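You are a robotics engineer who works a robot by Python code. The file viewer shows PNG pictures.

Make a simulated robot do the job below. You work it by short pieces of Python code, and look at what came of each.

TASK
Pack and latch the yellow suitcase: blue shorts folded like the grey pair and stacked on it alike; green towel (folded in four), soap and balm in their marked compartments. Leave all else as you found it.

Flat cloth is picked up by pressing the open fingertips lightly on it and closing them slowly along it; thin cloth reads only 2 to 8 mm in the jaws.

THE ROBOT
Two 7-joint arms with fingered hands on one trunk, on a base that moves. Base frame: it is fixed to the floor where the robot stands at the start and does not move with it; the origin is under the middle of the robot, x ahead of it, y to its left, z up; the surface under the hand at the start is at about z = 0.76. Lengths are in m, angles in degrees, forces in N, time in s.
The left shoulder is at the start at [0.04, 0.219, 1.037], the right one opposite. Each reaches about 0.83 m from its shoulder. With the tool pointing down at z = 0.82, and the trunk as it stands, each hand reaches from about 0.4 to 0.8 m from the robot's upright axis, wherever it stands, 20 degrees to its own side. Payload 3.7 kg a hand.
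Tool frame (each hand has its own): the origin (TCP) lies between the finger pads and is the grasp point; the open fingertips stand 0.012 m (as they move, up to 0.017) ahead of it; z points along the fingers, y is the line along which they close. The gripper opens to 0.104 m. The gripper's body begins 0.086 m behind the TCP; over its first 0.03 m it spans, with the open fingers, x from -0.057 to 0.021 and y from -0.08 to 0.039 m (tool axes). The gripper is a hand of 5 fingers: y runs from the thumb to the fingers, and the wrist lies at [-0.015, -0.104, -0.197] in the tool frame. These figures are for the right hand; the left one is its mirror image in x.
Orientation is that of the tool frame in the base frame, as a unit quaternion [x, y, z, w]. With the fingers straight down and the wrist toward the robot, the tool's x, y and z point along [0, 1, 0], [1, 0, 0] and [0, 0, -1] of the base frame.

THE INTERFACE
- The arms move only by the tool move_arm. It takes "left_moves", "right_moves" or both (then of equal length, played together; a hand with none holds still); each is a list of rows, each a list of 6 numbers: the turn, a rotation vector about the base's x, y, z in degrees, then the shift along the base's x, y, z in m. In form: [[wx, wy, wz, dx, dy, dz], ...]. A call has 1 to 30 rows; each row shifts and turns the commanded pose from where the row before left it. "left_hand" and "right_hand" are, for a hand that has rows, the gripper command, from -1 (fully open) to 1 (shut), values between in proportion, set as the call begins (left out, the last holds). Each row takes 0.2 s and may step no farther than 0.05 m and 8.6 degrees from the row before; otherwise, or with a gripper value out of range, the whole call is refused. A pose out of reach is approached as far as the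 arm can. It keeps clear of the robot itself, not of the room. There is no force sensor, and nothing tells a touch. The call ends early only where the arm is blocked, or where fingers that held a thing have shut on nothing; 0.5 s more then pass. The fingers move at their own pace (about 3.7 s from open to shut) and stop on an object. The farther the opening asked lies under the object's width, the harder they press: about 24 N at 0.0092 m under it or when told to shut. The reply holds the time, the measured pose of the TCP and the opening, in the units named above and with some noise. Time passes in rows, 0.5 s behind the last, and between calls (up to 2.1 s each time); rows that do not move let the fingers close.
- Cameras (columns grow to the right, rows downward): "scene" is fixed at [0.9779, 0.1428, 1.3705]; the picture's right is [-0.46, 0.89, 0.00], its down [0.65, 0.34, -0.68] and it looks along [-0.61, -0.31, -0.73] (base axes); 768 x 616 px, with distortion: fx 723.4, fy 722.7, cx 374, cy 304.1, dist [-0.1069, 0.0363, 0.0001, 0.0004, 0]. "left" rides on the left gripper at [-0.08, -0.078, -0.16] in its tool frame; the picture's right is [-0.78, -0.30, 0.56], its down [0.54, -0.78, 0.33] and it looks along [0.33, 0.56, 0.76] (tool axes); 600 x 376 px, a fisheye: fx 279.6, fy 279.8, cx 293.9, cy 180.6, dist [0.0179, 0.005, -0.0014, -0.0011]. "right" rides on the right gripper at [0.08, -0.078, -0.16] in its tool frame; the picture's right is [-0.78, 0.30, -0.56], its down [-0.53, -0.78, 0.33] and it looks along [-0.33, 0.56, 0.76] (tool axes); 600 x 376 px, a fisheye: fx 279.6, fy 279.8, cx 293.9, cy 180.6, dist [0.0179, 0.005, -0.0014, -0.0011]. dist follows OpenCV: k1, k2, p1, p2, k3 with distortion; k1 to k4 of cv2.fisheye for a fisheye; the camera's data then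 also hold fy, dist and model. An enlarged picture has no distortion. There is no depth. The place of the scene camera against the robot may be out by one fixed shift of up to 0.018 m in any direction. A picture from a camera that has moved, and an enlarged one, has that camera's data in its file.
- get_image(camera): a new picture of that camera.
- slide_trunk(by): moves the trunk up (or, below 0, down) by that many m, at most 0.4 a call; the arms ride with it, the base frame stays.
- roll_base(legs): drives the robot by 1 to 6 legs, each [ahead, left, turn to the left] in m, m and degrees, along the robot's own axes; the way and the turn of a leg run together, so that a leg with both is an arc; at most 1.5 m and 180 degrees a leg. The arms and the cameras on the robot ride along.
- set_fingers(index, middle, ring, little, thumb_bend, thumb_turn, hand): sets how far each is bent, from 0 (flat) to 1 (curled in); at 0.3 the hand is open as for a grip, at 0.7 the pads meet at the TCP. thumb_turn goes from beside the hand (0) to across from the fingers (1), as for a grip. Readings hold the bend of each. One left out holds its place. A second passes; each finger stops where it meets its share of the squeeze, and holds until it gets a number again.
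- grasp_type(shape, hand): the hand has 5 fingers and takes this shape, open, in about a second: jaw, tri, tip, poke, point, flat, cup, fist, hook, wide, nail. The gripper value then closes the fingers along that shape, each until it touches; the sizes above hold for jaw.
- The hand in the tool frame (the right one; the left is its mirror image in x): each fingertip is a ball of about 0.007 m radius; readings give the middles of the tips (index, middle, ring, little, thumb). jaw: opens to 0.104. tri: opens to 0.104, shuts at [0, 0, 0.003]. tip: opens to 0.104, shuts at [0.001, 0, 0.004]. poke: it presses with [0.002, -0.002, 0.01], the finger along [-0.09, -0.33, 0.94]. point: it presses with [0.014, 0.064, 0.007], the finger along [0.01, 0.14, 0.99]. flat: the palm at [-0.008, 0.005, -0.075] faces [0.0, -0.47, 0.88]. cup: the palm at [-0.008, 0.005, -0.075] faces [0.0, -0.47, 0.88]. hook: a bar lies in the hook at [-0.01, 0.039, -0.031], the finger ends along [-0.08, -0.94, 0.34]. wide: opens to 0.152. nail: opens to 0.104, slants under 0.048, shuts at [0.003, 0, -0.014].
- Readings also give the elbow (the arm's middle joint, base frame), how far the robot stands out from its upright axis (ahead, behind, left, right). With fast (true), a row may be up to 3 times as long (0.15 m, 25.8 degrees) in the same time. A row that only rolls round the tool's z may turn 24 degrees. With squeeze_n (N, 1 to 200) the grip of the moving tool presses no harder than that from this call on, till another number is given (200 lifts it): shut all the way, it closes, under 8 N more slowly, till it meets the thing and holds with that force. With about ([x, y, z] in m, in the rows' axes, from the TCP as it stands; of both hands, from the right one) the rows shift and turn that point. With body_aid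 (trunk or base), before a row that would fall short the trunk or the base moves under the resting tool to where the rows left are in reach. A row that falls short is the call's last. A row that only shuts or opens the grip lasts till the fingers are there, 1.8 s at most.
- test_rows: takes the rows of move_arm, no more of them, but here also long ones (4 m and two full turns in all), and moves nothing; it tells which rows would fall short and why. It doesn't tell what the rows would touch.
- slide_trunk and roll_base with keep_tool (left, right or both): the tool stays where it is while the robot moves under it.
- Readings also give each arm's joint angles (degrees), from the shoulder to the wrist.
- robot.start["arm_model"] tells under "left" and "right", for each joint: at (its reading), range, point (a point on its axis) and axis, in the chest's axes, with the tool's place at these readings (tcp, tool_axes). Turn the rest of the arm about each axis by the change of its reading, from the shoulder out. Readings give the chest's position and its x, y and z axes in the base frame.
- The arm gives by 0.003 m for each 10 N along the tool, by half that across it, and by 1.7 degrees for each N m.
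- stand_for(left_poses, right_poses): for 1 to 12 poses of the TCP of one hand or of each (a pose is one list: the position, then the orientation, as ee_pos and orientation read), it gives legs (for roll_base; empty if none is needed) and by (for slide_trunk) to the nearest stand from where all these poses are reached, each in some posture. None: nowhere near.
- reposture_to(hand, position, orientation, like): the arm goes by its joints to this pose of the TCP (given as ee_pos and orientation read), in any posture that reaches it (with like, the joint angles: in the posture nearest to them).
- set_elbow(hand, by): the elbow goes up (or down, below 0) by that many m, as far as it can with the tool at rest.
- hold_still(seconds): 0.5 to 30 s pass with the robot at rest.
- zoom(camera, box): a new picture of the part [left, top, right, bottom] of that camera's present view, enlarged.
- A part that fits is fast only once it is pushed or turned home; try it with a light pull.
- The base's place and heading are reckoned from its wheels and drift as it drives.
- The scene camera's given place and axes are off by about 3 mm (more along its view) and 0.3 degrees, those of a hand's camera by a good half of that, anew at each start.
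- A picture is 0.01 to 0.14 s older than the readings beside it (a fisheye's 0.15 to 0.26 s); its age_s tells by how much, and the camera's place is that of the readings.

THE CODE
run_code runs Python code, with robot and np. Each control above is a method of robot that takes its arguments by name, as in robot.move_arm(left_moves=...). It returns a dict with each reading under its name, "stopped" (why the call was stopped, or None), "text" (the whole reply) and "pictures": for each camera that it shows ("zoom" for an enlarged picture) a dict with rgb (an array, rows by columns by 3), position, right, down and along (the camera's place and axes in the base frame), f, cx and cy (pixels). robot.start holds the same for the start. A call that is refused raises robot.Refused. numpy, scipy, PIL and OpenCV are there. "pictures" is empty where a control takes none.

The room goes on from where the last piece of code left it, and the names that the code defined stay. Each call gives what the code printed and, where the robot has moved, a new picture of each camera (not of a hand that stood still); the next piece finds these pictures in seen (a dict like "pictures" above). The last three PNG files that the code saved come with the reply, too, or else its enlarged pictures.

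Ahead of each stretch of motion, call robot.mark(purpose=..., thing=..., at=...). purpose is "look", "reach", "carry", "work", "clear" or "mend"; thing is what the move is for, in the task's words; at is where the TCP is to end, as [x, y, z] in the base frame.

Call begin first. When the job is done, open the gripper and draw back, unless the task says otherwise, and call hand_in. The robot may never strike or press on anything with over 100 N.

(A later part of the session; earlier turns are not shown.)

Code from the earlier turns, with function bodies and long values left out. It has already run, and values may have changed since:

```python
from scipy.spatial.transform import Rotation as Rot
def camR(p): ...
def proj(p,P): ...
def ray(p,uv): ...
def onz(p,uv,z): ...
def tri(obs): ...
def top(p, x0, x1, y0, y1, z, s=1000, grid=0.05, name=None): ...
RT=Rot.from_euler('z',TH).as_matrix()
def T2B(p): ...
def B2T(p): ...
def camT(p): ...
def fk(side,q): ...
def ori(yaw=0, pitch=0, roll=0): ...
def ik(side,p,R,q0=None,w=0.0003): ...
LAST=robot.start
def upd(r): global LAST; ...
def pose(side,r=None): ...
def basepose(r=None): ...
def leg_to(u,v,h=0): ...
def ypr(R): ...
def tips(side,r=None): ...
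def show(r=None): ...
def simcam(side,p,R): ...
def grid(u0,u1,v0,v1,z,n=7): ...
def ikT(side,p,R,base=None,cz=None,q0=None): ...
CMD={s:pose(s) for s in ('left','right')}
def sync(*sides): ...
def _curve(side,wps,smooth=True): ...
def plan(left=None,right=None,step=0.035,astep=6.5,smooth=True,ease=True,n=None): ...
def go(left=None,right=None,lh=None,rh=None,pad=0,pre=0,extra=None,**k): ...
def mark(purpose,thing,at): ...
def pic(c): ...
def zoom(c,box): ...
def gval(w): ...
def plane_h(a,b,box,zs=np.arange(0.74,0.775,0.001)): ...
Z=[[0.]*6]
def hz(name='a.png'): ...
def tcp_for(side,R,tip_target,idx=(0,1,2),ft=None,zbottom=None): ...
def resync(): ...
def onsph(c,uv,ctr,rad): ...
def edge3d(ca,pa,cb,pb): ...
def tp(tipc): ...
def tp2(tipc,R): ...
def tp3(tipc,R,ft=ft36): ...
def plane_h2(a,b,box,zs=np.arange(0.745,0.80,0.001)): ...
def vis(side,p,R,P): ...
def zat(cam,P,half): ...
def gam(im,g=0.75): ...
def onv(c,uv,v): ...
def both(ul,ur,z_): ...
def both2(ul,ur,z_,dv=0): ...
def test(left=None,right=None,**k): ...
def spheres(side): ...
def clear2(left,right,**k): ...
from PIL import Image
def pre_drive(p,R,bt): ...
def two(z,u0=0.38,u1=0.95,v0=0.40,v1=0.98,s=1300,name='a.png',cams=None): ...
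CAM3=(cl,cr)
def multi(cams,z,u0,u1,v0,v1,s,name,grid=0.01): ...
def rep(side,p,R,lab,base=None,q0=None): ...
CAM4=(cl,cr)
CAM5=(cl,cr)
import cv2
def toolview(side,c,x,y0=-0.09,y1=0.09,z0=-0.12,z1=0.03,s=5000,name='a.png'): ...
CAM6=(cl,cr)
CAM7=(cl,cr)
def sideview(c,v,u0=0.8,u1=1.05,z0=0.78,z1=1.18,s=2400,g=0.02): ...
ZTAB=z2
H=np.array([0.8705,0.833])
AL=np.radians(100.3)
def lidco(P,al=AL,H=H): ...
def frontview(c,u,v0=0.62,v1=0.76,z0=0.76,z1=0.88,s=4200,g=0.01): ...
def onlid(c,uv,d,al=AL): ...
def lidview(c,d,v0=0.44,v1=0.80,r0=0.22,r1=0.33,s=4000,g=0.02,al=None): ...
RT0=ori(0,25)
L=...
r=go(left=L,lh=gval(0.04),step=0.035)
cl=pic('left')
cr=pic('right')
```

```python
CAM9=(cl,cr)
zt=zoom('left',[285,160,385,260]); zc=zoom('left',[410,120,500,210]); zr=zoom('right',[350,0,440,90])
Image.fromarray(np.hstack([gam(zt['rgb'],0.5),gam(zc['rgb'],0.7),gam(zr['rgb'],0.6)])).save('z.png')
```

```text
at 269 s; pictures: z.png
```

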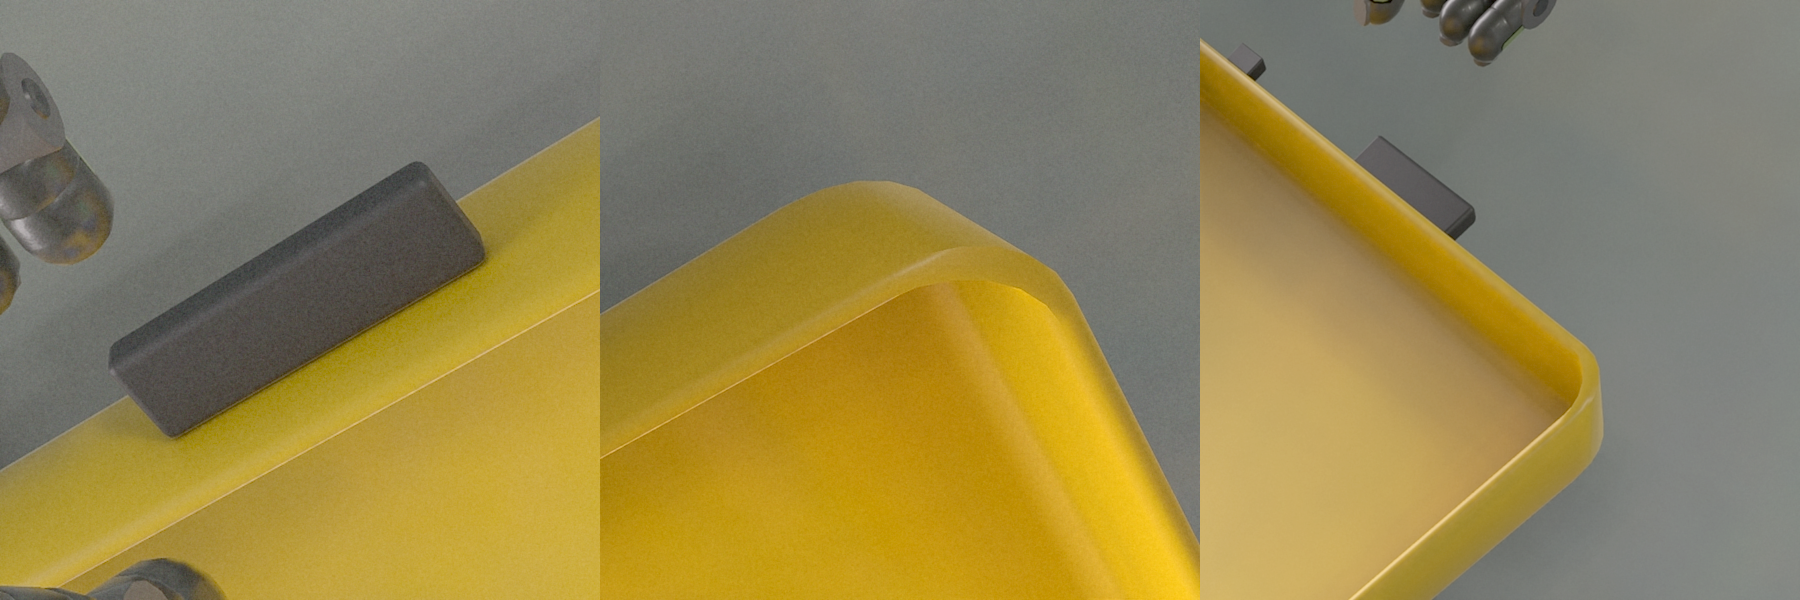

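```python
for n,a,b in (('tab top L front',(116,374),(180,137)),('tab top R front',(428,176),(269,204)),('idx tip',(65,212),(285,46))):
    X,res=tri([(zt,a),(zr,b)]); print(n,np.round(X,4),res,lidco(X))
X,res=tri([(zc,(400,255)),(zr,(388,358))]); print('corner',np.round(X,4),res,lidco(X))
print(tips('left')[0], proj(zr,tips('left')), proj(zt,tips('left')))
def onrad(c,uv,rad,al=AL):
    o=np.array(c['position']); r_=ray(c,uv); n=np.array([-np.cos(al),0,np.sin(al)]); p0=np.array([H[0],0,H[1]])+n*rad
    return o+r_*((p0-o)@n)/(r_@n)
for rad in (0.283,0.285,0.287):
    print(rad,[lidco(onrad(zt,uv,rad)) for uv in ((174,438),(485,260),(300,432),(500,175))])
print(lidco(onlid(zt,(300,452),0)))
```

```text
tab top L front [0.9479 0.6218 1.13  ] [0.0027 0.0027] [0.3061 0.023  0.6218]
tab top R front [0.9462 0.5639 1.1312] [0.0043 0.0043] [0.307  0.0212 0.5639]
idx tip [0.9359 0.6015 1.1688] [0.002 0.002] [0.3421 0.0043 0.6015]
corner [0.9233 0.4676 1.1139] [0.0045 0.0045] [0.2858 0.0017 0.4676]
[0.9285 0.5955 1.1727] [[303.9283  31.2756]
 [273.2835  13.1363]
 [255.334  -14.3019]
 [253.7229 -75.6158]
 [201.5892 -11.2702]] [[  78.1221  219.4913]
 [ -19.0581  283.2848]
 [-119.495   323.158 ]
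 [-270.9885  347.046 ]
 [ 177.3     632.3985]]
0.283 [array([0.283 , 0.0383, 0.6263]), array([0.283 , 0.0376, 0.5644]), array([0.283 , 0.0211, 0.6013]), array([0.283 , 0.0585, 0.5574])]
0.285 [array([0.285 , 0.035 , 0.6248]), array([0.285 , 0.0343, 0.5637]), array([0.285 , 0.0181, 0.6001]), array([0.285 , 0.0549, 0.5569])]
0.287 [array([0.287 , 0.0318, 0.6232]), array([0.287 , 0.0311, 0.5631]), array([0.287 , 0.0151, 0.599 ]), array([0.287 , 0.0514, 0.5563])]
[0.2942 0.     0.5951]
at 269 s; pictures: none, as the robot has not moved
```

```python
im=zr['rgb'].copy()
for uv in proj(zr,tips('left')): cv2.circle(im,(int(uv[0]),int(uv[1])),3,(255,0,0),-1)
Image.fromarray(gam(im[:150,130:400],0.6)).resize((1080,600),Image.LANCZOS).save('z.png')
for d in ((17,-14),(14,-10)):
  for n,a,b in (('tab top L front',(116,374),(180,137)),('tab top R front',(428,176),(269,204))):
    X,res=tri([(zt,a),(zr,(b[0]+d[0],b[1]+d[1]))]); print(n,np.round(X,4),res,lidco(X))
  X,res=tri([(zc,(400,255)),(zr,(388+d[0],358+d[1]))]); print('corner',np.round(X,4),res,lidco(X))
# hinge barrel right end from several left views
zh=zoom('left',[440,300,520,376]); Image.fromarray(gam(zh['rgb'],0.7)).save('a.png')
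multi([CAM6[0],CAM7[0],CAM9[0]],0.835,0.84,0.90,0.49,0.60,5000,'b.png',grid=0.01)
```

```text
tab top L front [0.9425 0.6172 1.1356] [0.001 0.001] [0.3106 0.0167 0.6172]
tab top R front [0.9418 0.5613 1.1363] [0.0024 0.0024] [0.3111 0.0159 0.5613]
corner [0.9207 0.4672 1.1183] [0.0024 0.0024] [ 0.2897 -0.0016  0.4672]
tab top L front [0.9439 0.6181 1.1343] [0.0012 0.0012] [0.3096 0.0183 0.6181]
tab top R front [0.9431 0.5618 1.1351] [0.0026 0.0026] [0.3102 0.0174 0.5618]
corner [0.9215 0.4671 1.1172] [0.0027 0.0027] [ 0.2888 -0.0006  0.4671]
at 269 s; pictures: z.png, a.png, b.png
```

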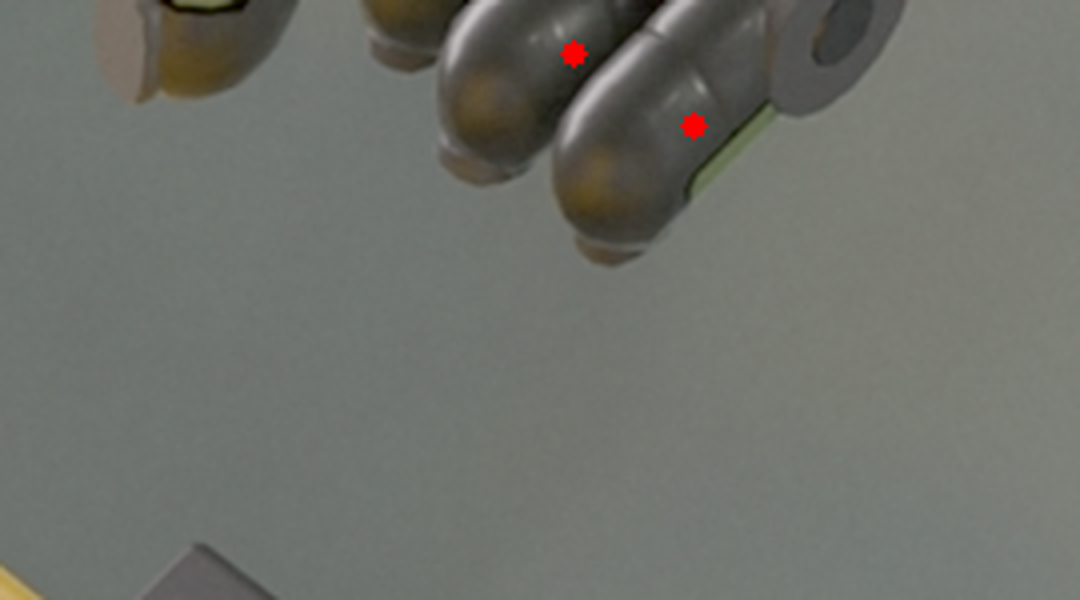

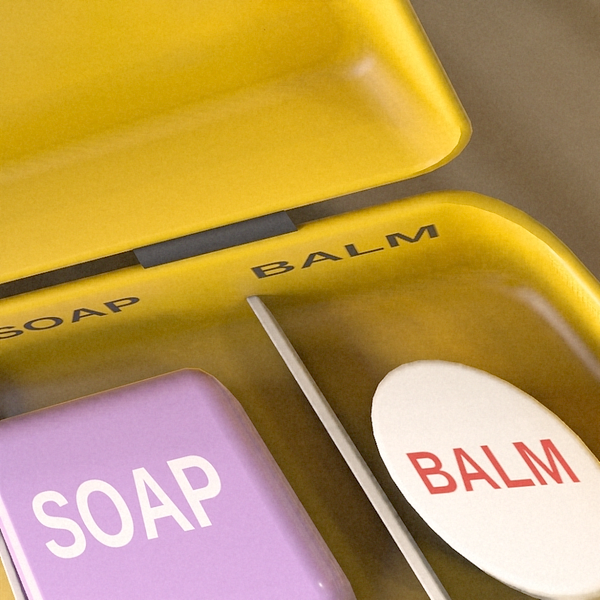

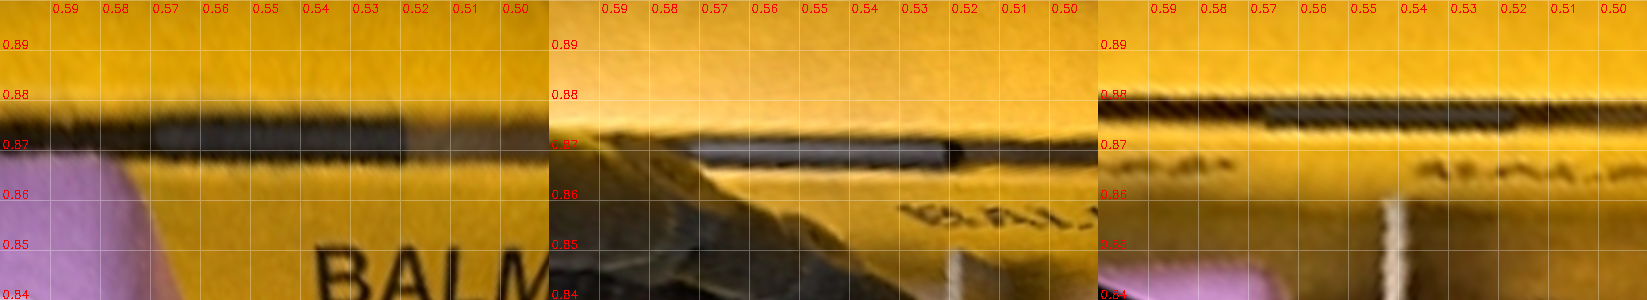

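```python
HH=np.array([0.871,0.834]); VT=0.581
def lidpose(a,rad=0.3005,dep=0.020,pitch=None,v=None):
    al=np.radians(a); er=np.array([-np.cos(al),np.sin(al)]); en=np.array([np.sin(al),np.cos(al)])
    uz=HH+rad*er+dep*en
    if pitch is None: pitch=np.interp(a,[0,15,30,45,60,80,100.3],[66,63,55,43,30,14,1])
    R=ori(0,pitch); p=np.array([uz[0],v or VT,uz[1]])-R@np.array([0,0,0.0035])
    return p,R
for cz in (1.2,1.235,1.28):
    q=LAST['left_joint angles']; print('cz',cz)
    for a in (100.3,90,80,70,60,50,40,30,20,10,0):
        p,R=lidpose(a); o=ikT('left',p,R,cz=cz,q0=q); q=list(o[0]); print(a,np.round(p,3),o[0],o[1],'elb',np.round(o[3][3],2),'wr',np.round(o[3][5],2))
def qof(R): return Rot.from_matrix(RT@R).as_quat().tolist()
ps=[list(map(float,RT@lidpose(a)[0]))+qof(lidpose(a)[1]) for a in (100.3,80,60,45,30,15,0)]
s=robot.stand_for(left_poses=ps); print(s['text'] if s else s)
```

```text
cz 1.2
100.3 [0.944 0.581 1.13 ] [102.   9. -89.  21.  86. -64.   9.] 0.0 elb [0.55 0.62 1.27] wr [0.84 0.6  1.33]
90 [0.891 0.581 1.138] [104.  31. -91.  66.  73. -62.  37.] 0.0 elb [0.51 0.73 1.27] wr [0.76 0.6  1.32]
80 [0.838 0.581 1.137] [104.  42. -91.  91.  62. -63.  52.] 0.0 elb [0.47 0.79 1.26] wr [0.69 0.6  1.3 ]
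70 [0.786 0.581 1.126] [101.  52. -91. 111.  48. -64.  65.] 0.0 elb [0.43 0.82 1.24] wr [0.62 0.6  1.27]
60 [0.736 0.581 1.107] [ 96.  60. -91. 127.  31. -66.  77.] 0.0 elb [0.4  0.85 1.22] wr [0.55 0.6  1.23]
50 [0.691 0.581 1.08 ] [ 86.  67. -94. 140.   7. -70.  89.] 0.0 elb [0.37 0.86 1.19] wr [0.49 0.6  1.17]
40 [0.651 0.581 1.045] [ 110.   58. -145.  142.  -26.  -79.  121.] 0.0177 elb [0.4  0.85 1.25] wr [0.45 0.6  1.09]
30 [0.618 0.581 1.004] [  90.   57. -145.  142.  -49.  -95.  120.] 0.0047 elb [0.41 0.84 1.18] wr [0.4  0.6  1.02]
20 [0.592 0.581 0.957] [  75.   53. -145.  135.  -62. -105.  121.] 0.0 elb [0.41 0.83 1.13] wr [0.37 0.6  0.96]
10 [0.575 0.581 0.907] [  64.   47. -145.  124.  -69. -112.  125.] 0.0 elb [0.42 0.81 1.09] wr [0.35 0.6  0.9 ]
0 [0.567 0.581 0.855] [  53.   44. -139.  112.  -72. -113.  129.] 0.0 elb [0.41 0.79 1.05] wr [0.34 0.6  0.84]
cz 1.235
100.3 [0.944 0.581 1.13 ] [ 99.  12. -92.  29.  85. -61.  14.] 0.0 elb [0.55 0.64 1.28] wr [0.84 0.6  1.33]
90 [0.891 0.581 1.138] [101.  32. -94.  69.  71. -59.  40.] 0.0 elb [0.51 0.74 1.29] wr [0.76 0.6  1.32]
80 [0.838 0.581 1.137] [101.  43. -94.  92.  58. -60.  55.] 0.0 elb [0.47 0.79 1.28] wr [0.69 0.6  1.3 ]
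70 [0.786 0.581 1.126] [ 98.  53. -93. 112.  42. -61.  69.] 0.0 elb [0.43 0.82 1.26] wr [0.61 0.6  1.27]
60 [0.736 0.581 1.107] [ 91.  61. -94. 128.  23. -65.  81.] 0.0 elb [0.4  0.85 1.24] wr [0.55 0.6  1.23]
50 [0.691 0.581 1.08 ] [ 81.  66. -97. 139.  -1. -69.  92.] 0.0 elb [0.37 0.86 1.21] wr [0.49 0.6  1.17]
40 [0.651 0.581 1.045] [ 104.   56. -145.  142.  -29.  -85.  121.] 0.0019 elb [0.41 0.84 1.26] wr [0.44 0.6  1.1 ]
30 [0.618 0.581 1.004] [  85.   54. -145.  138.  -50.  -98.  122.] 0.0 elb [0.42 0.83 1.2 ] wr [0.4  0.6  1.03]
20 [0.592 0.581 0.957] [  71.   50. -145.  129.  -63. -107.  125.] 0.0 elb [0.42 0.82 1.15] wr [0.37 0.6  0.96]
10 [0.575 0.581 0.907] [  59.   44. -143.  117.  -68. -113.  129.] 0.0 elb [0.42 0.8  1.1 ] wr [0.35 0.6  0.9 ]
0 [0.567 0.581 0.855] [  48.   41. -137.  104.  -70. -113.  133.] 0.0 elb [0.4  0.78 1.06] wr [0.34 0.6  0.84]
cz 1.28
100.3 [0.944 0.581 1.13 ] [ 95.  14. -94.  33.  84. -56.  18.] 0.0 elb [0.55 0.65 1.31] wr [0.84 0.6  1.33]
90 [0.891 0.581 1.138] [ 97.  33. -96.  71.  68. -55.  43.] 0.0 elb [0.51 0.74 1.31] wr [0.76 0.6  1.32]
80 [0.838 0.581 1.137] [ 96.  44. -95.  94.  53. -56.  59.] 0.0 elb [0.47 0.79 1.31] wr [0.69 0.6  1.3 ]
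70 [0.786 0.581 1.126] [ 91.  53. -94. 112.  35. -59.  73.] 0.0 elb [0.43 0.83 1.28] wr [0.61 0.6  1.27]
60 [0.736 0.581 1.107] [ 84.  60. -94. 127.  14. -63.  85.] 0.0 elb [0.4  0.85 1.26] wr [0.55 0.6  1.23]
50 [0.691 0.581 1.08 ] [ 73.  65. -98. 135. -11. -68.  96.] 0.0 elb [0.37 0.86 1.23] wr [0.49 0.6  1.17]
40 [0.651 0.581 1.045] [  61.   65. -105.  137.  -39.  -74.  106.] 0.0 elb [0.35 0.86 1.2 ] wr [0.44 0.6  1.1 ]
30 [0.618 0.581 1.004] [  50.   62. -111.  130.  -61.  -83.  115.] 0.0 elb [0.35 0.85 1.17] wr [0.4  0.6  1.03]
20 [0.592 0.581 0.957] [  42.   57. -114.  120.  -73.  -91.  122.] 0.0 elb [0.35 0.83 1.13] wr [0.37 0.6  0.96]
10 [0.575 0.581 0.907] [  36.   50. -116.  107.  -79.  -97.  129.] 0.0 elb [0.35 0.81 1.1 ] wr [0.35 0.6  0.9 ]
0 [0.567 0.581 0.855] [  31.   43. -116.   92.  -80. -101.  136.] 0.0 elb [0.35 0.78 1.07] wr [0.34 0.6  0.84]
legs: [[0.15, -0.225, 0.0], [0.0, 0.0, -15.0]]
by: 0.1
at 269 s; pictures: scene
```

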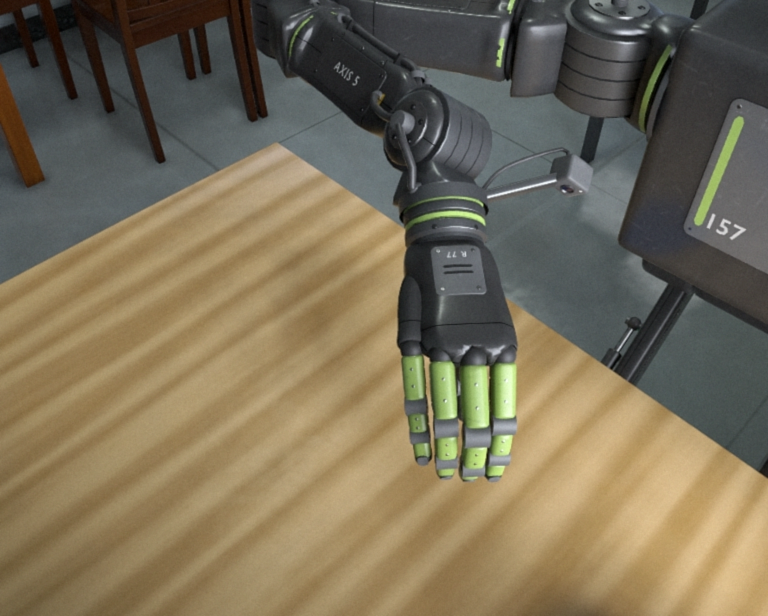

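```python
def sf(lst,side='left'):
    ps=[list(map(float,RT@np.array(p)))+qof(R) for p,R in lst]
    s=robot.stand_for(**{side+'_poses':ps}); return s['text'].replace('\n',' ') if s else None
for al in ((100.3,),(100.3,80,60),(60,),(45,),(30,),(15,),(0,),(45,30,15,0)):
    print(al,sf([lidpose(a) for a in al]))
for z in (1.5,1.6,1.7,1.8,1.9):
    print(z,sf([((0.70,0.6,z),ori(0,90))]))
print([k for k in robot.start.keys()]); print(robot.start['arm_model']['left']['slides'])
print({k:v for k,v in LAST.items() if 'trunk' in k or 'stand' in k or 'chest' in k})
```

```text
(100.3,) legs: [[0.15, 0.0, 0.0]] by: 0.1
(100.3, 80, 60) legs: [[0.15, -0.15, 0.0]] by: 0.1
(60,) legs: [] by: 0.0
(45,) legs: [] by: 0.0
(30,) legs: [[-0.075, 0.0, 0.0]] by: 0.0
(15,) legs: [] by: 0.1
(0,) legs: [] by: 0.1
(45, 30, 15, 0) legs: [[-0.075, -0.075, 0.0]] by: 0.0
1.5 legs: [] by: 0.0
1.6 legs: [] by: 0.1
1.7 legs: [[0.075, 0.0, 0.0]] by: 0.1
1.8 legs: [[0.225, 0.0, 0.0]] by: 0.1
1.9 legs: None by: None
['stopped', 'text', 'time', 'left_ee_pos', 'left_orientation', 'left_gripper_width', 'left_shape', 'left_bend', 'left_fingertips', 'left_joint angles', 'left_elbow', 'right_ee_pos', 'right_orientation', 'right_gripper_width', 'right_shape', 'right_bend', 'right_fingertips', 'right_joint angles', 'right_elbow', 'trunk travel left (down, up)', 'robot x, y, heading', 'stands out', 'chest position', 'chest axes', 'pictures', 'arm_model']
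[False, False, False, False, False, False, False]
{'trunk travel left (down, up)': [-0.273, 0.198], 'stands out': [0.75, 0.41, 0.42, 0.57], 'chest position': [0.3223, 0.2558, 1.0345], 'chest axes': [[0.965, -0.2623, -0.0017], [0.2623, 0.965, 0.0005], [0.0016, -0.0009, 1.0]]}
at 269 s; pictures: scene
```

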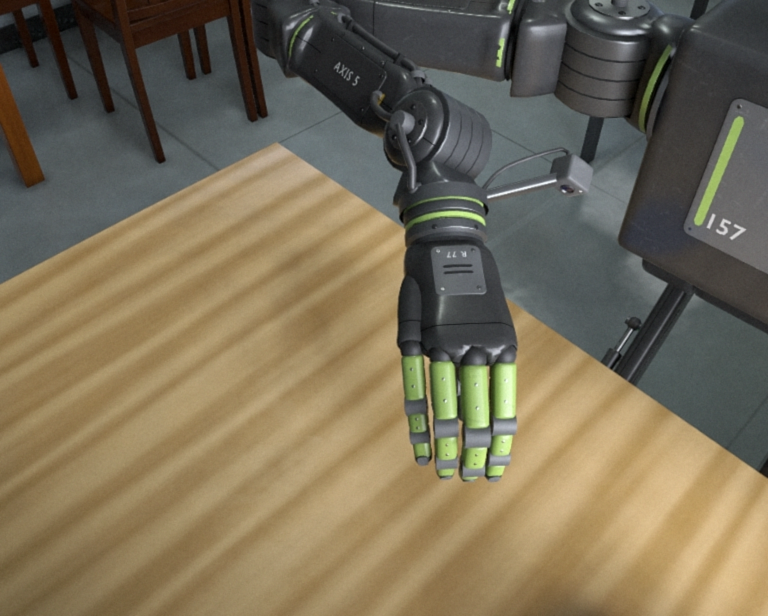

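```python
def lidpose(a,rad=0.3005,dep=0.020,pitch=None,v=None):
    al=np.radians(a); er=np.array([-np.cos(al),np.sin(al)]); en=np.array([np.sin(al),np.cos(al)])
    uz=HH+rad*er+dep*en
    if pitch is None: pitch=np.interp(a,[0,15,30,45,60,80,100.3],[67,64,55,43,30,14,4])
    R=ori(0,pitch); p=np.array([uz[0],v or VT,uz[1]])-R@np.array([0,0,0.0035])
    return p,R
for b in ([0.09,0.335,3.9],[0.05,0.32,3.9]):
    q=[96,60,-91,127,31,-66,77]; print(b)
    for a in (60,50,40,30,20,10,0):
        p,R=lidpose(a); o=ikT('left',p,R,cz=1.2,q0=q,base=b); q=list(o[0]); print(a,np.round(p,3),o[0],o[1],'elb',np.round(o[3][3],2),'wr',np.round(o[3][5],2))
p,R=lidpose(100.3); print(p, ikT('left',p,R,cz=1.2)[:2], ikT('left',p+np.array([0.005,0,0.028]),R,cz=1.2)[:2])
```

```text
[0.09, 0.335, 3.9]
60 [0.736 0.581 1.107] [ 95.  47. -92.  97.  35. -50.  68.] 0.0 elb [0.33 0.79 1.22] wr [0.55 0.6  1.23]
50 [0.691 0.581 1.08 ] [ 85.  55. -90. 112.  12. -54.  83.] 0.0 elb [0.29 0.82 1.18] wr [0.49 0.6  1.17]
40 [0.651 0.581 1.045] [ 74.  60. -91. 120. -13. -58.  96.] 0.0 elb [0.27 0.83 1.15] wr [0.44 0.6  1.1 ]
30 [0.618 0.581 1.004] [ 63.  61. -95. 122. -37. -64. 109.] 0.0 elb [0.25 0.83 1.12] wr [0.4  0.6  1.03]
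20 [0.592 0.581 0.957] [ 55.  59. -99. 117. -56. -71. 119.] 0.0 elb [0.24 0.83 1.09] wr [0.37 0.6  0.96]
10 [0.575 0.581 0.907] [  48.   54. -102.  109.  -67.  -77.  127.] 0.0 elb [0.24 0.81 1.06] wr [0.35 0.6  0.9 ]
0 [0.567 0.581 0.855] [  43.   49. -104.   97.  -73.  -82.  134.] 0.0 elb [0.25 0.79 1.03] wr [0.34 0.6  0.84]
[0.05, 0.32, 3.9]
60 [0.736 0.581 1.107] [ 94.  43. -92.  85.  39. -44.  62.] 0.0 elb [0.3  0.76 1.22] wr [0.55 0.6  1.23]
50 [0.691 0.581 1.08 ] [ 83.  52. -87. 102.  14. -47.  78.] 0.0 elb [0.27 0.79 1.18] wr [0.49 0.6  1.17]
40 [0.651 0.581 1.045] [ 71.  57. -85. 111. -11. -50.  93.] 0.0 elb [0.24 0.81 1.14] wr [0.44 0.6  1.1 ]
30 [0.618 0.581 1.004] [ 59.  59. -86. 114. -36. -55. 108.] 0.0 elb [0.21 0.81 1.11] wr [0.4  0.6  1.03]
20 [0.592 0.581 0.957] [ 51.  57. -89. 110. -55. -62. 120.] 0.0 elb [0.2  0.81 1.08] wr [0.37 0.6  0.96]
10 [0.575 0.581 0.907] [ 45.  53. -93. 102. -68. -68. 129.] 0.0 elb [0.2  0.79 1.05] wr [0.35 0.6  0.9 ]
0 [0.567 0.581 0.855] [ 40.  48. -95.  91. -75. -73. 137.] 0.0 elb [0.21 0.77 1.03] wr [0.34 0.6  0.84]
[0.9442 0.581  1.1296] (array([102.,  15., -92.,  33.,  85., -61.,  17.]), np.float64(0.0)) (array([104.,   9., -89.,  21.,  86., -63.,  10.]), np.float64(0.0))
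at 269 s; pictures: none, as the robot has not moved
```

```python
r=upd(robot.slide_trunk(by=0.17,keep_tool='left')); print(r['stopped']); sync('left','right'); show()
pg,Rg=lidpose(100.3)
L=[((0.938,VT+0.003,1.16),ori(0,10)),(pg+np.array([0.004,0,0.018]),Rg)]
t=test(left=L+[(pg,Rg)])
if 'every row' in t['text']:
    r=go(left=L,step=0.014,astep=5); print(r['stopped']); show(); print(tips('left'))
    zt=zoom('left',[250,160,380,290]); zr=zoom('right',[250,20,400,170]); cr=pic('right')
    Image.fromarray(np.hstack([gam(zt['rgb'],0.5),gam(zr['rgb'],0.6)])).save('z.png'); Image.fromarray(cr['rgb']).save('h.png')
```

```text
None
t 272.7 base [0.2189 0.3492 3.9   ] chest z 1.2053
left [0.9037 0.6011 1.165 ] [ 0.2 24.8 -0.3] w 0.0408 bend [0.55, 0.55, 0.54, 0.54, 0.55, 1.0] q [108.5, 39.5, -101.6, 80.6, 58.0, -46.2, 54.7] elb [0.4754 0.7722 1.284 ]
right [0.6213 0.279  1.0844] [50.  24.8 -0.1] w 0.0595 bend [0.47, 0.47, 0.47, 0.47, 0.48, 0.99] q [89.1, 68.6, -85.1, 141.1, 55.0, -40.3, 44.0] elb [ 0.4278 -0.1462  1.206 ]
test: every row is in reach
None
t 274.4 base [0.2188 0.3492 3.9   ] chest z 1.2055
left [0.9478 0.5806 1.1485] [-0.3  4.5  0. ] w 0.0404 bend [0.55, 0.56, 0.54, 0.54, 0.55, 1.0] q [104.0, 13.7, -94.6, 31.3, 88.0, -60.6, 15.3] elb [0.5425 0.6464 1.28  ]
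right [0.6208 0.2781 1.0853] [49.9 24.9 -0.1] w 0.0595 bend [0.47, 0.47, 0.47, 0.47, 0.48, 0.99] q [89.2, 68.6, -85.0, 141.1, 55.1, -40.3, 43.9] elb [ 0.4278 -0.1462  1.206 ]
[[0.9742 0.5748 1.1466]
 [0.9733 0.5908 1.1466]
 [0.9759 0.6069 1.1495]
 [0.9762 0.6221 1.1633]
 [0.9202 0.5811 1.1433]]
at 274 s; pictures: scene, right, left, z.png, h.png
```

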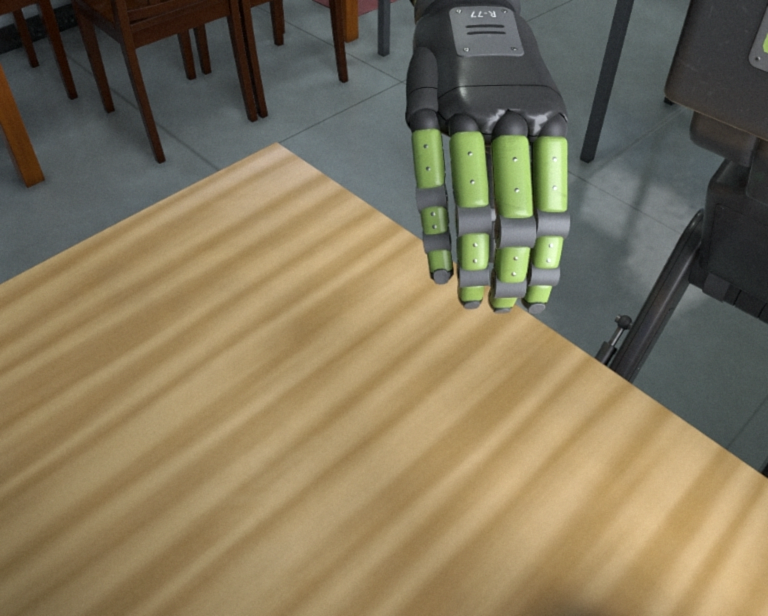

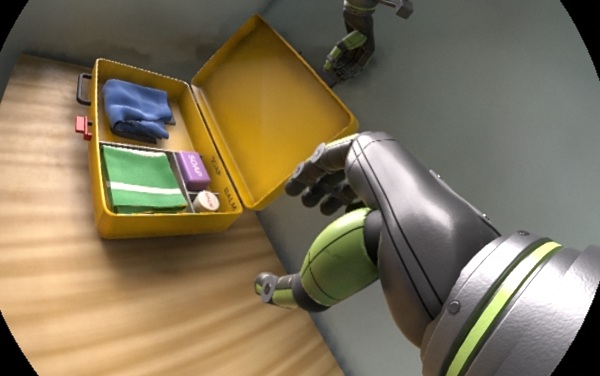

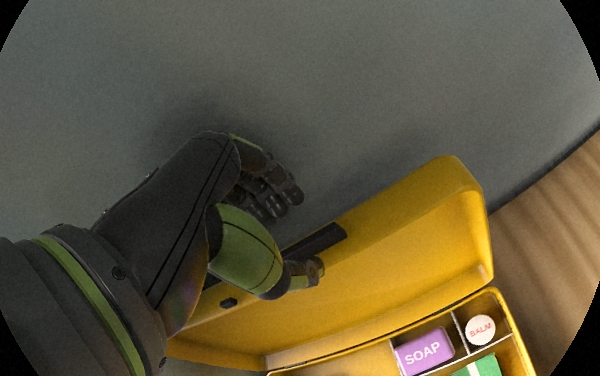

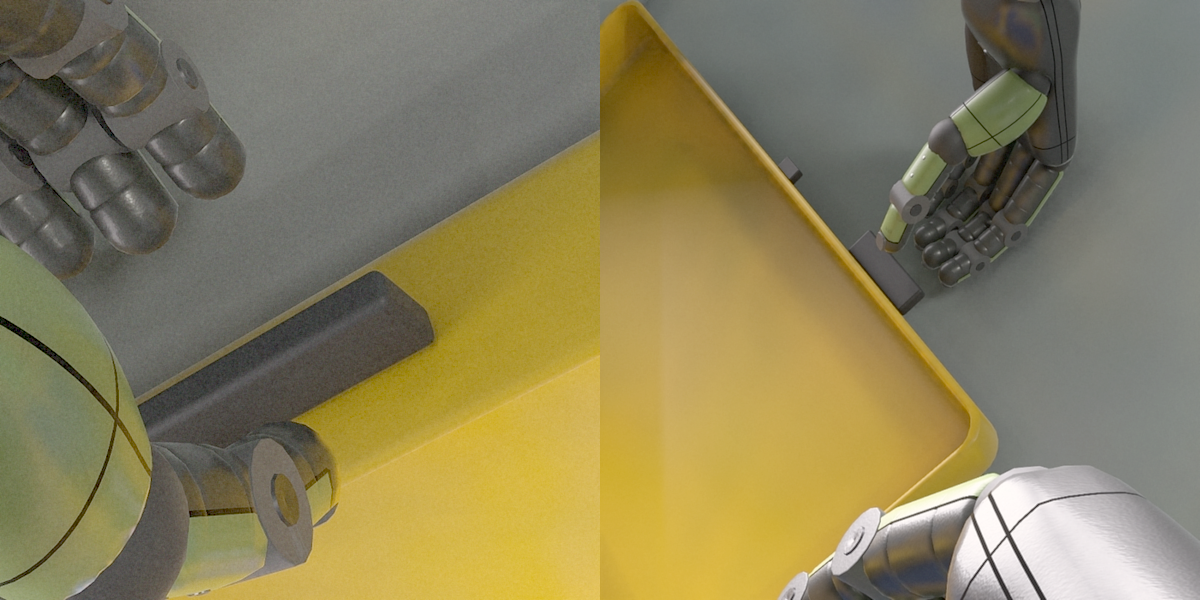

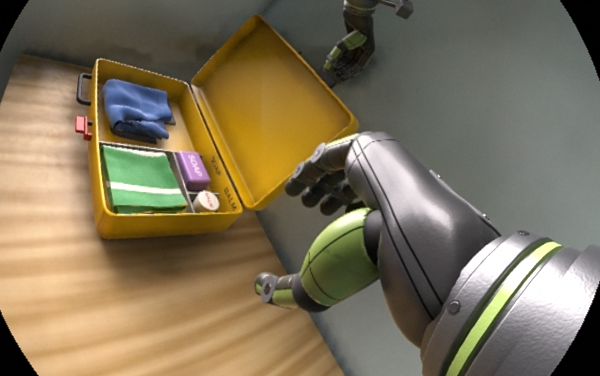

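```python
tp=tips('left'); pr_=proj(zr,tp); print(pr_)
off=pr_[0]-np.array([355,270]); print(off)
for d in (off,):
    X,res=tri([(zt,(388,284)),(zr,(320+d[0],292+d[1]))]); print('tab top R front',np.round(X,4),res,lidco(X,H=HH))
zi=zoom('right',[70,50,260,240]); Image.fromarray(gam(zi['rgb'],0.8)).resize((1000,1000),Image.LANCZOS).save('z.png')
top(zi,0.56,0.90,0.44,0.96,0.795,s=2400,name='a.png')
```

```text
[[360.0285 272.5251]
 [344.7158 255.6748]
 [335.7865 237.429 ]
 [338.3498 204.2763]
 [305.3182 236.5706]]
[5.0285 2.5251]
tab top R front [0.9473 0.5623 1.1273] [0.0015 0.0015] [0.3022 0.0227 0.5623]
at 274 s; pictures: z.png, a.png
```

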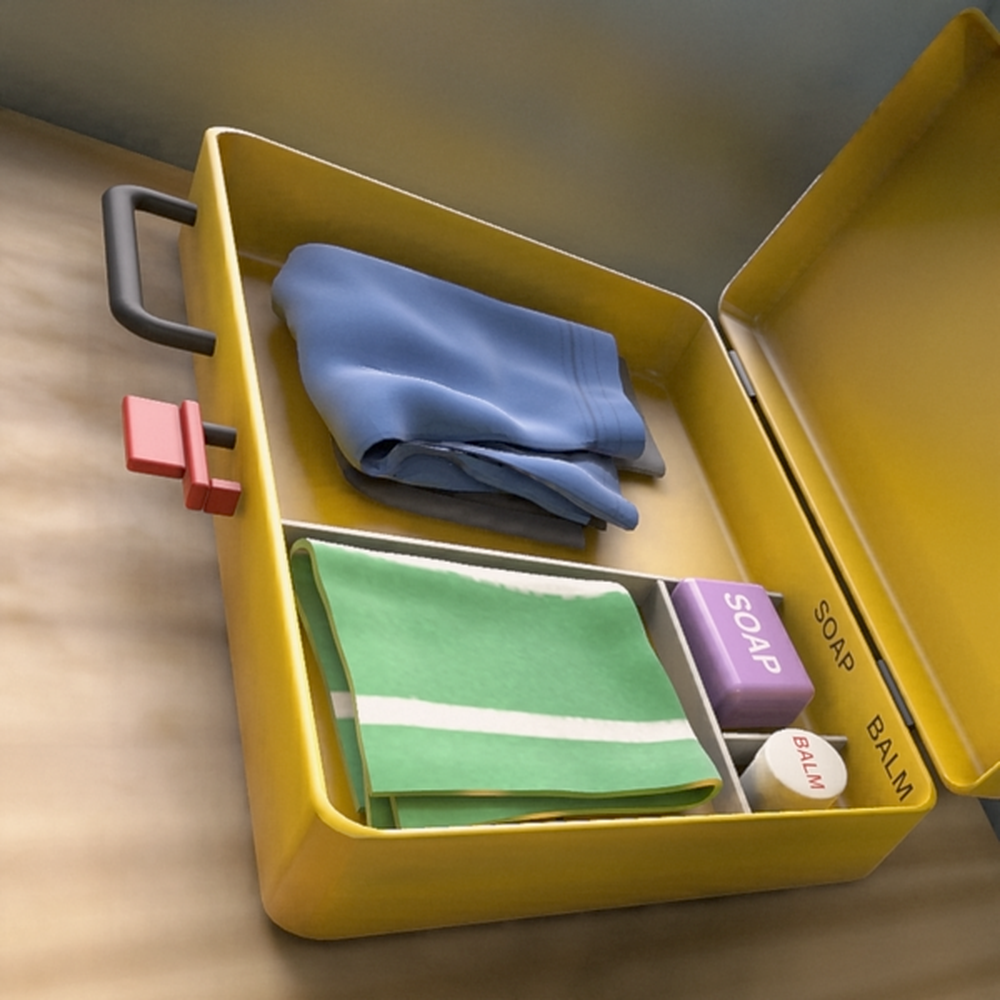

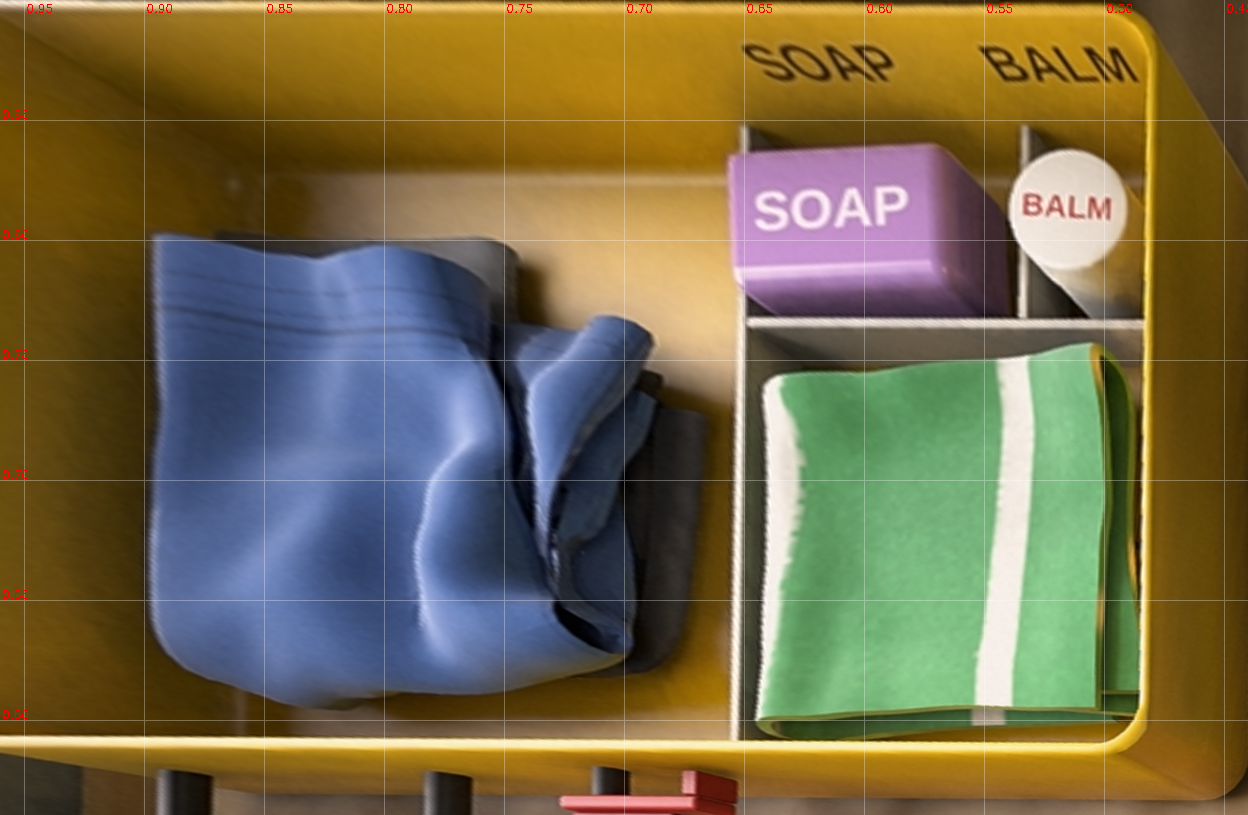

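```python
zr=zoom('right',[310,55,360,105]); im=gam(zr['rgb'],0.55).copy()
pr_=proj(zr,tp); print(pr_)
for uv in pr_: cv2.circle(im,(int(uv[0]),int(uv[1])),3,(255,0,0),-1)
Image.fromarray(im).resize((1200,1200),Image.LANCZOS).save('z.png')
```

```text
[[391.3168 291.1744]
 [354.8275 251.021 ]
 [333.5495 207.5423]
 [339.6577 128.5411]
 [260.9452 205.4966]]
at 274 s; pictures: z.png
```

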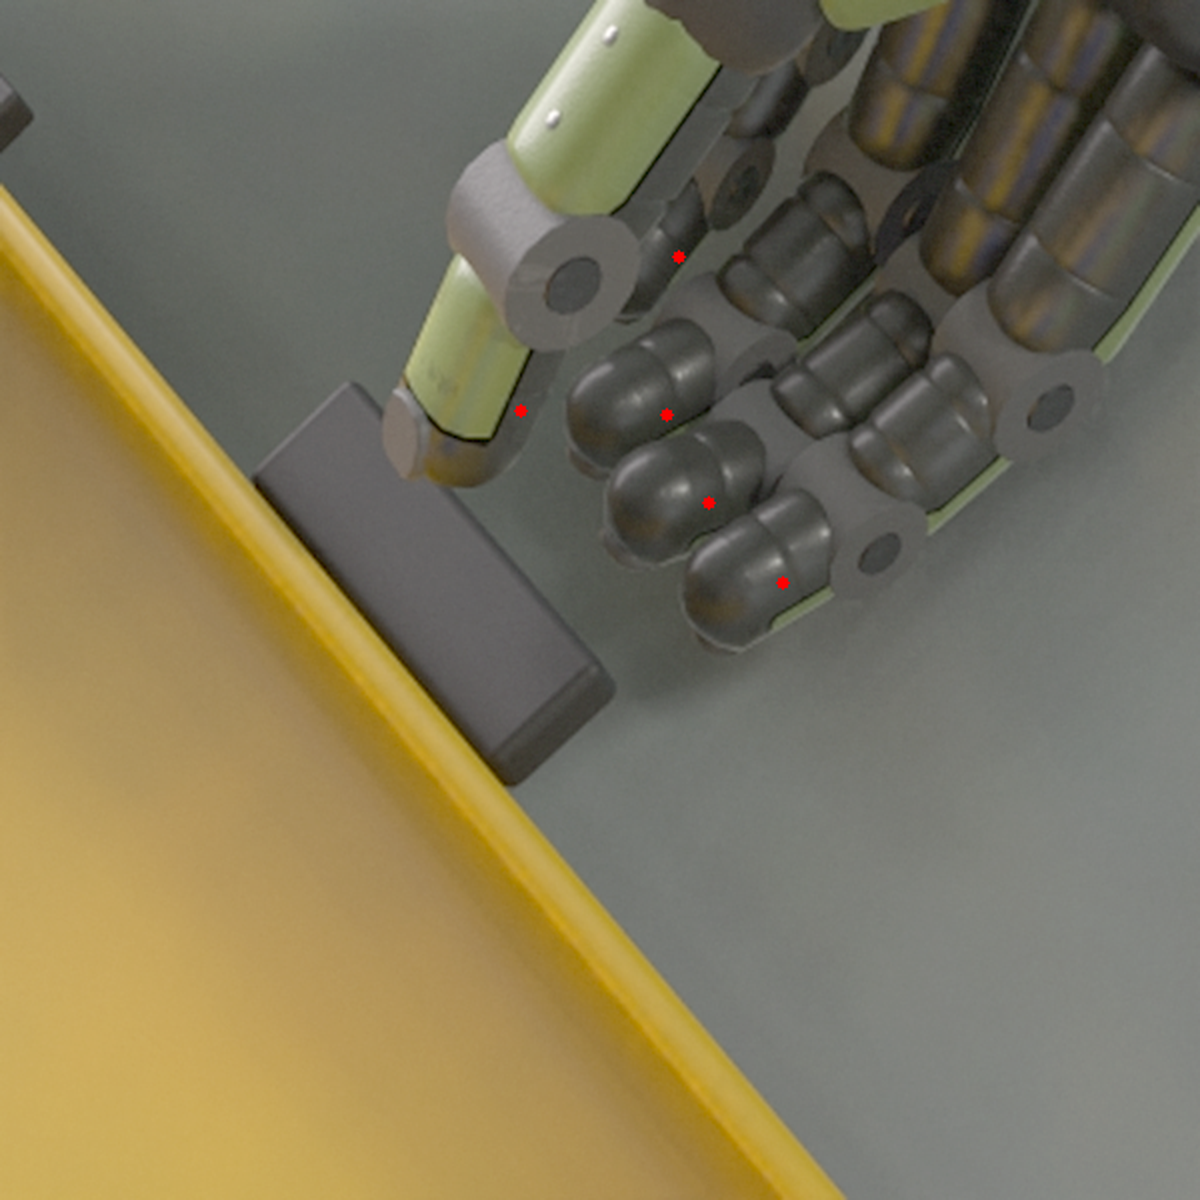

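```python
d=np.array([24,-4])
for n,a,b in (('top R front',(388,284),(298.5,330)),('base R front',(434,342),(248.5,381))):
    X,res=tri([(zt,a),(zr,tuple(np.array(b)+d))]); print(n,np.round(X,4),res,lidco(X,H=HH))
print(proj(zt,tp))
```

```text
top R front [0.9444 0.5604 1.1329] [0.0015 0.0015] [0.3072 0.0188 0.5604]
base R front [0.9401 0.5607 1.1168] [0.0004 0.0004] [0.2906 0.0174 0.5607]
[[218.5265 165.1001]
 [149.5116 215.7575]
 [ 68.9792 243.3974]
 [-45.5897 261.4515]
 [293.6065 477.278 ]]
at 274 s; pictures: none, as the robot has not moved
```

```python
pg,Rg=lidpose(100.3,rad=0.299,dep=0.022)
print(pg)
r=go(left=[(pg,Rg)],lh=gval(0.024),n=3); show()
r=upd(robot.move_arm(left_moves=Z,left_hand=1,squeeze_n=10)); print(r['stopped']); show(); print(tips('left'))
print([lidco(t,H=HH) for t in tips('left')])
zt=zoom('left',[250,160,380,290]); zr=zoom('right',[310,55,360,105])
Image.fromarray(np.hstack([gam(zt['rgb'],0.5),gam(zr['rgb'],0.55)])).save('z.png')
```

```text
[0.9459 0.581  1.1277]
t 275.4 base [0.2189 0.3492 3.9   ] chest z 1.2055
left [0.9445 0.5807 1.1307] [-0.3  4.4  0. ] w 0.0271 bend [0.63, 0.62, 0.61, 0.61, 0.6, 1.0] q [102.7, 16.2, -95.2, 36.3, 86.3, -59.2, 18.5] elb [0.5401 0.6592 1.2721]
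right [0.6203 0.2779 1.0855] [49.9 24.9 -0.1] w 0.0595 bend [0.47, 0.47, 0.47, 0.47, 0.48, 0.99] q [89.2, 68.7, -85.0, 141.1, 55.1, -40.3, 43.9] elb [ 0.4278 -0.1462  1.206 ]
None
t 276.4 base [0.2189 0.3492 3.9   ] chest z 1.2055
left [0.9446 0.5809 1.1304] [-0.3  4.2 -0. ] w 0.0204 bend [0.67, 0.65, 0.65, 0.66, 0.63, 1.0] q [102.6, 15.9, -95.1, 35.8, 86.4, -59.3, 18.1] elb [0.5409 0.6574 1.2721]
right [0.621  0.2782 1.0851] [50.  24.8 -0.1] w 0.0595 bend [0.47, 0.47, 0.47, 0.47, 0.48, 0.99] q [89.2, 68.6, -85.1, 141.0, 55.2, -40.2, 43.8] elb [ 0.4278 -0.1462  1.206 ]
[[0.9576 0.5746 1.1288]
 [0.9597 0.5904 1.1291]
 [0.9587 0.6095 1.1309]
 [0.9585 0.6228 1.1437]
 [0.9286 0.5796 1.1275]]
[array([0.3055, 0.0325, 0.5746]), array([0.3062, 0.0345, 0.5904]), array([0.3078, 0.0332, 0.6095]), array([0.3204, 0.0307, 0.6228]), array([0.2991, 0.0042, 0.5796])]
at 276 s; pictures: scene, left, z.png
```

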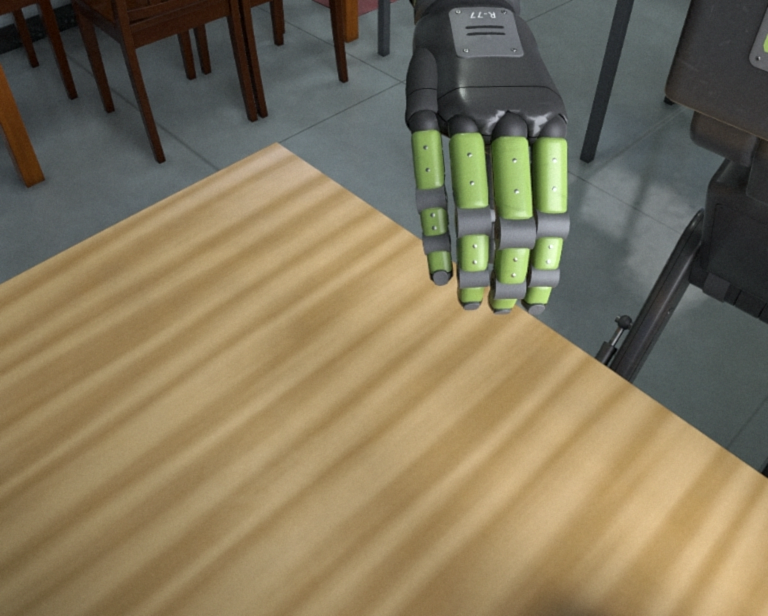

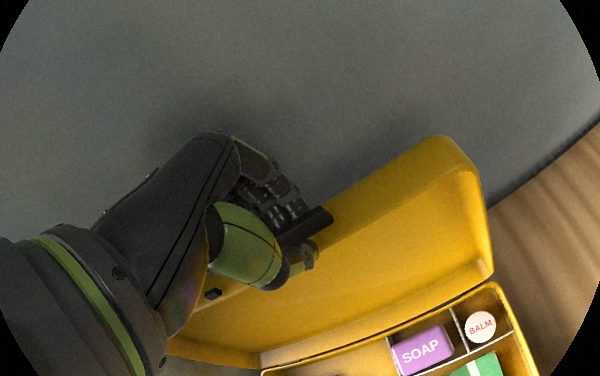

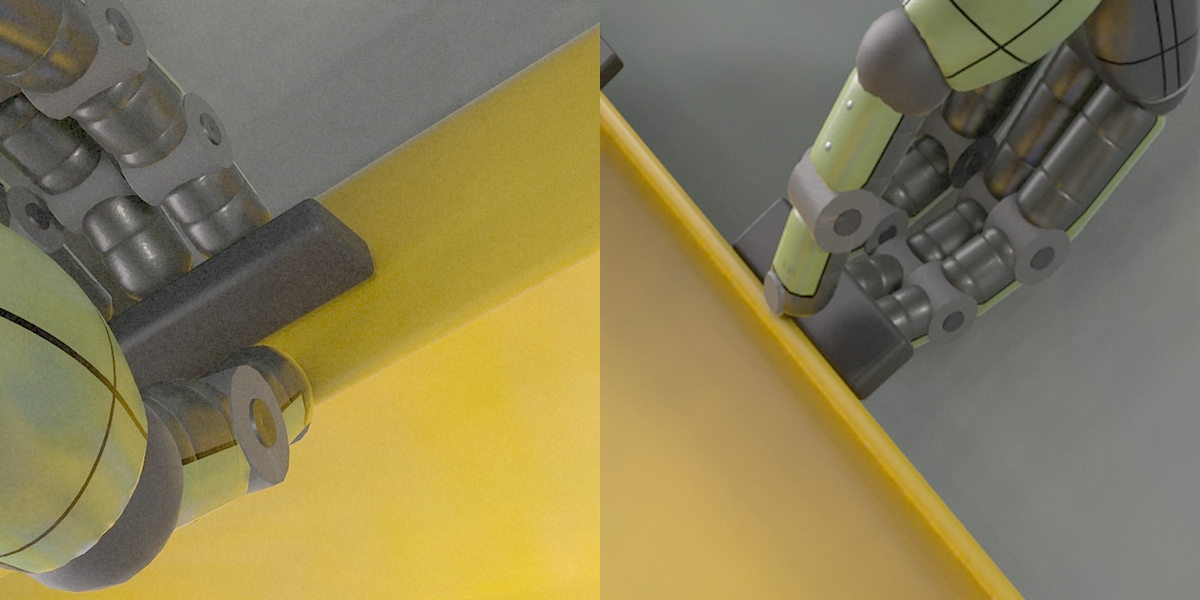

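```python
def lp(a,rad=0.302,dep=0.020):
    return lidpose(a,rad=rad,dep=dep,pitch=np.interp(a,[0,15,30,45,60,80,88,100.3],[67,64,56,44,30,10,4,4]))
mark('work','suitcase lid',lp(0)[0])
L=[lp(97,0.3015),lp(92),lp(86),lp(80),lp(74)]
t=test(left=L+[lp(68),lp(62),lp(56)])
r=go(left=L,step=0.018,astep=4); print(r['stopped']); show()
print([lidco(t,al=np.radians(74),H=HH) for t in tips('left')])
zt=zoom('left',[250,160,380,290]); zr=zat('right',CMD['left'][0],28)
Image.fromarray(np.hstack([gam(zt['rgb'],0.5),gam(zr['rgb'],0.55)])).save('z.png')
```

```text
test: every row is in reach
None
t 278.5 base [0.2189 0.3492 3.9   ] chest z 1.2048
left [0.8055 0.5826 1.1332] [-0.1 16.4  0.2] w 0.0109 bend [0.67, 0.67, 0.66, 0.7, 0.67, 1.0] q [112.6, 47.6, -103.6, 102.3, 59.8, -58.3, 62.4] elb [0.4399 0.8043 1.289 ]
right [0.6213 0.2797 1.0853] [50.  24.8 -0.1] w 0.0595 bend [0.47, 0.47, 0.47, 0.47, 0.48, 0.99] q [89.3, 68.6, -85.0, 141.0, 55.3, -40.3, 43.8] elb [ 0.4278 -0.1462  1.206 ]
[array([0.3019, 0.031 , 0.5771]), array([0.3027, 0.0314, 0.5931]), array([0.3059, 0.0321, 0.6108]), array([0.3181, 0.029 , 0.6248]), array([0.3051, 0.0118, 0.5814])]
at 278 s; pictures: scene, left, z.png
```

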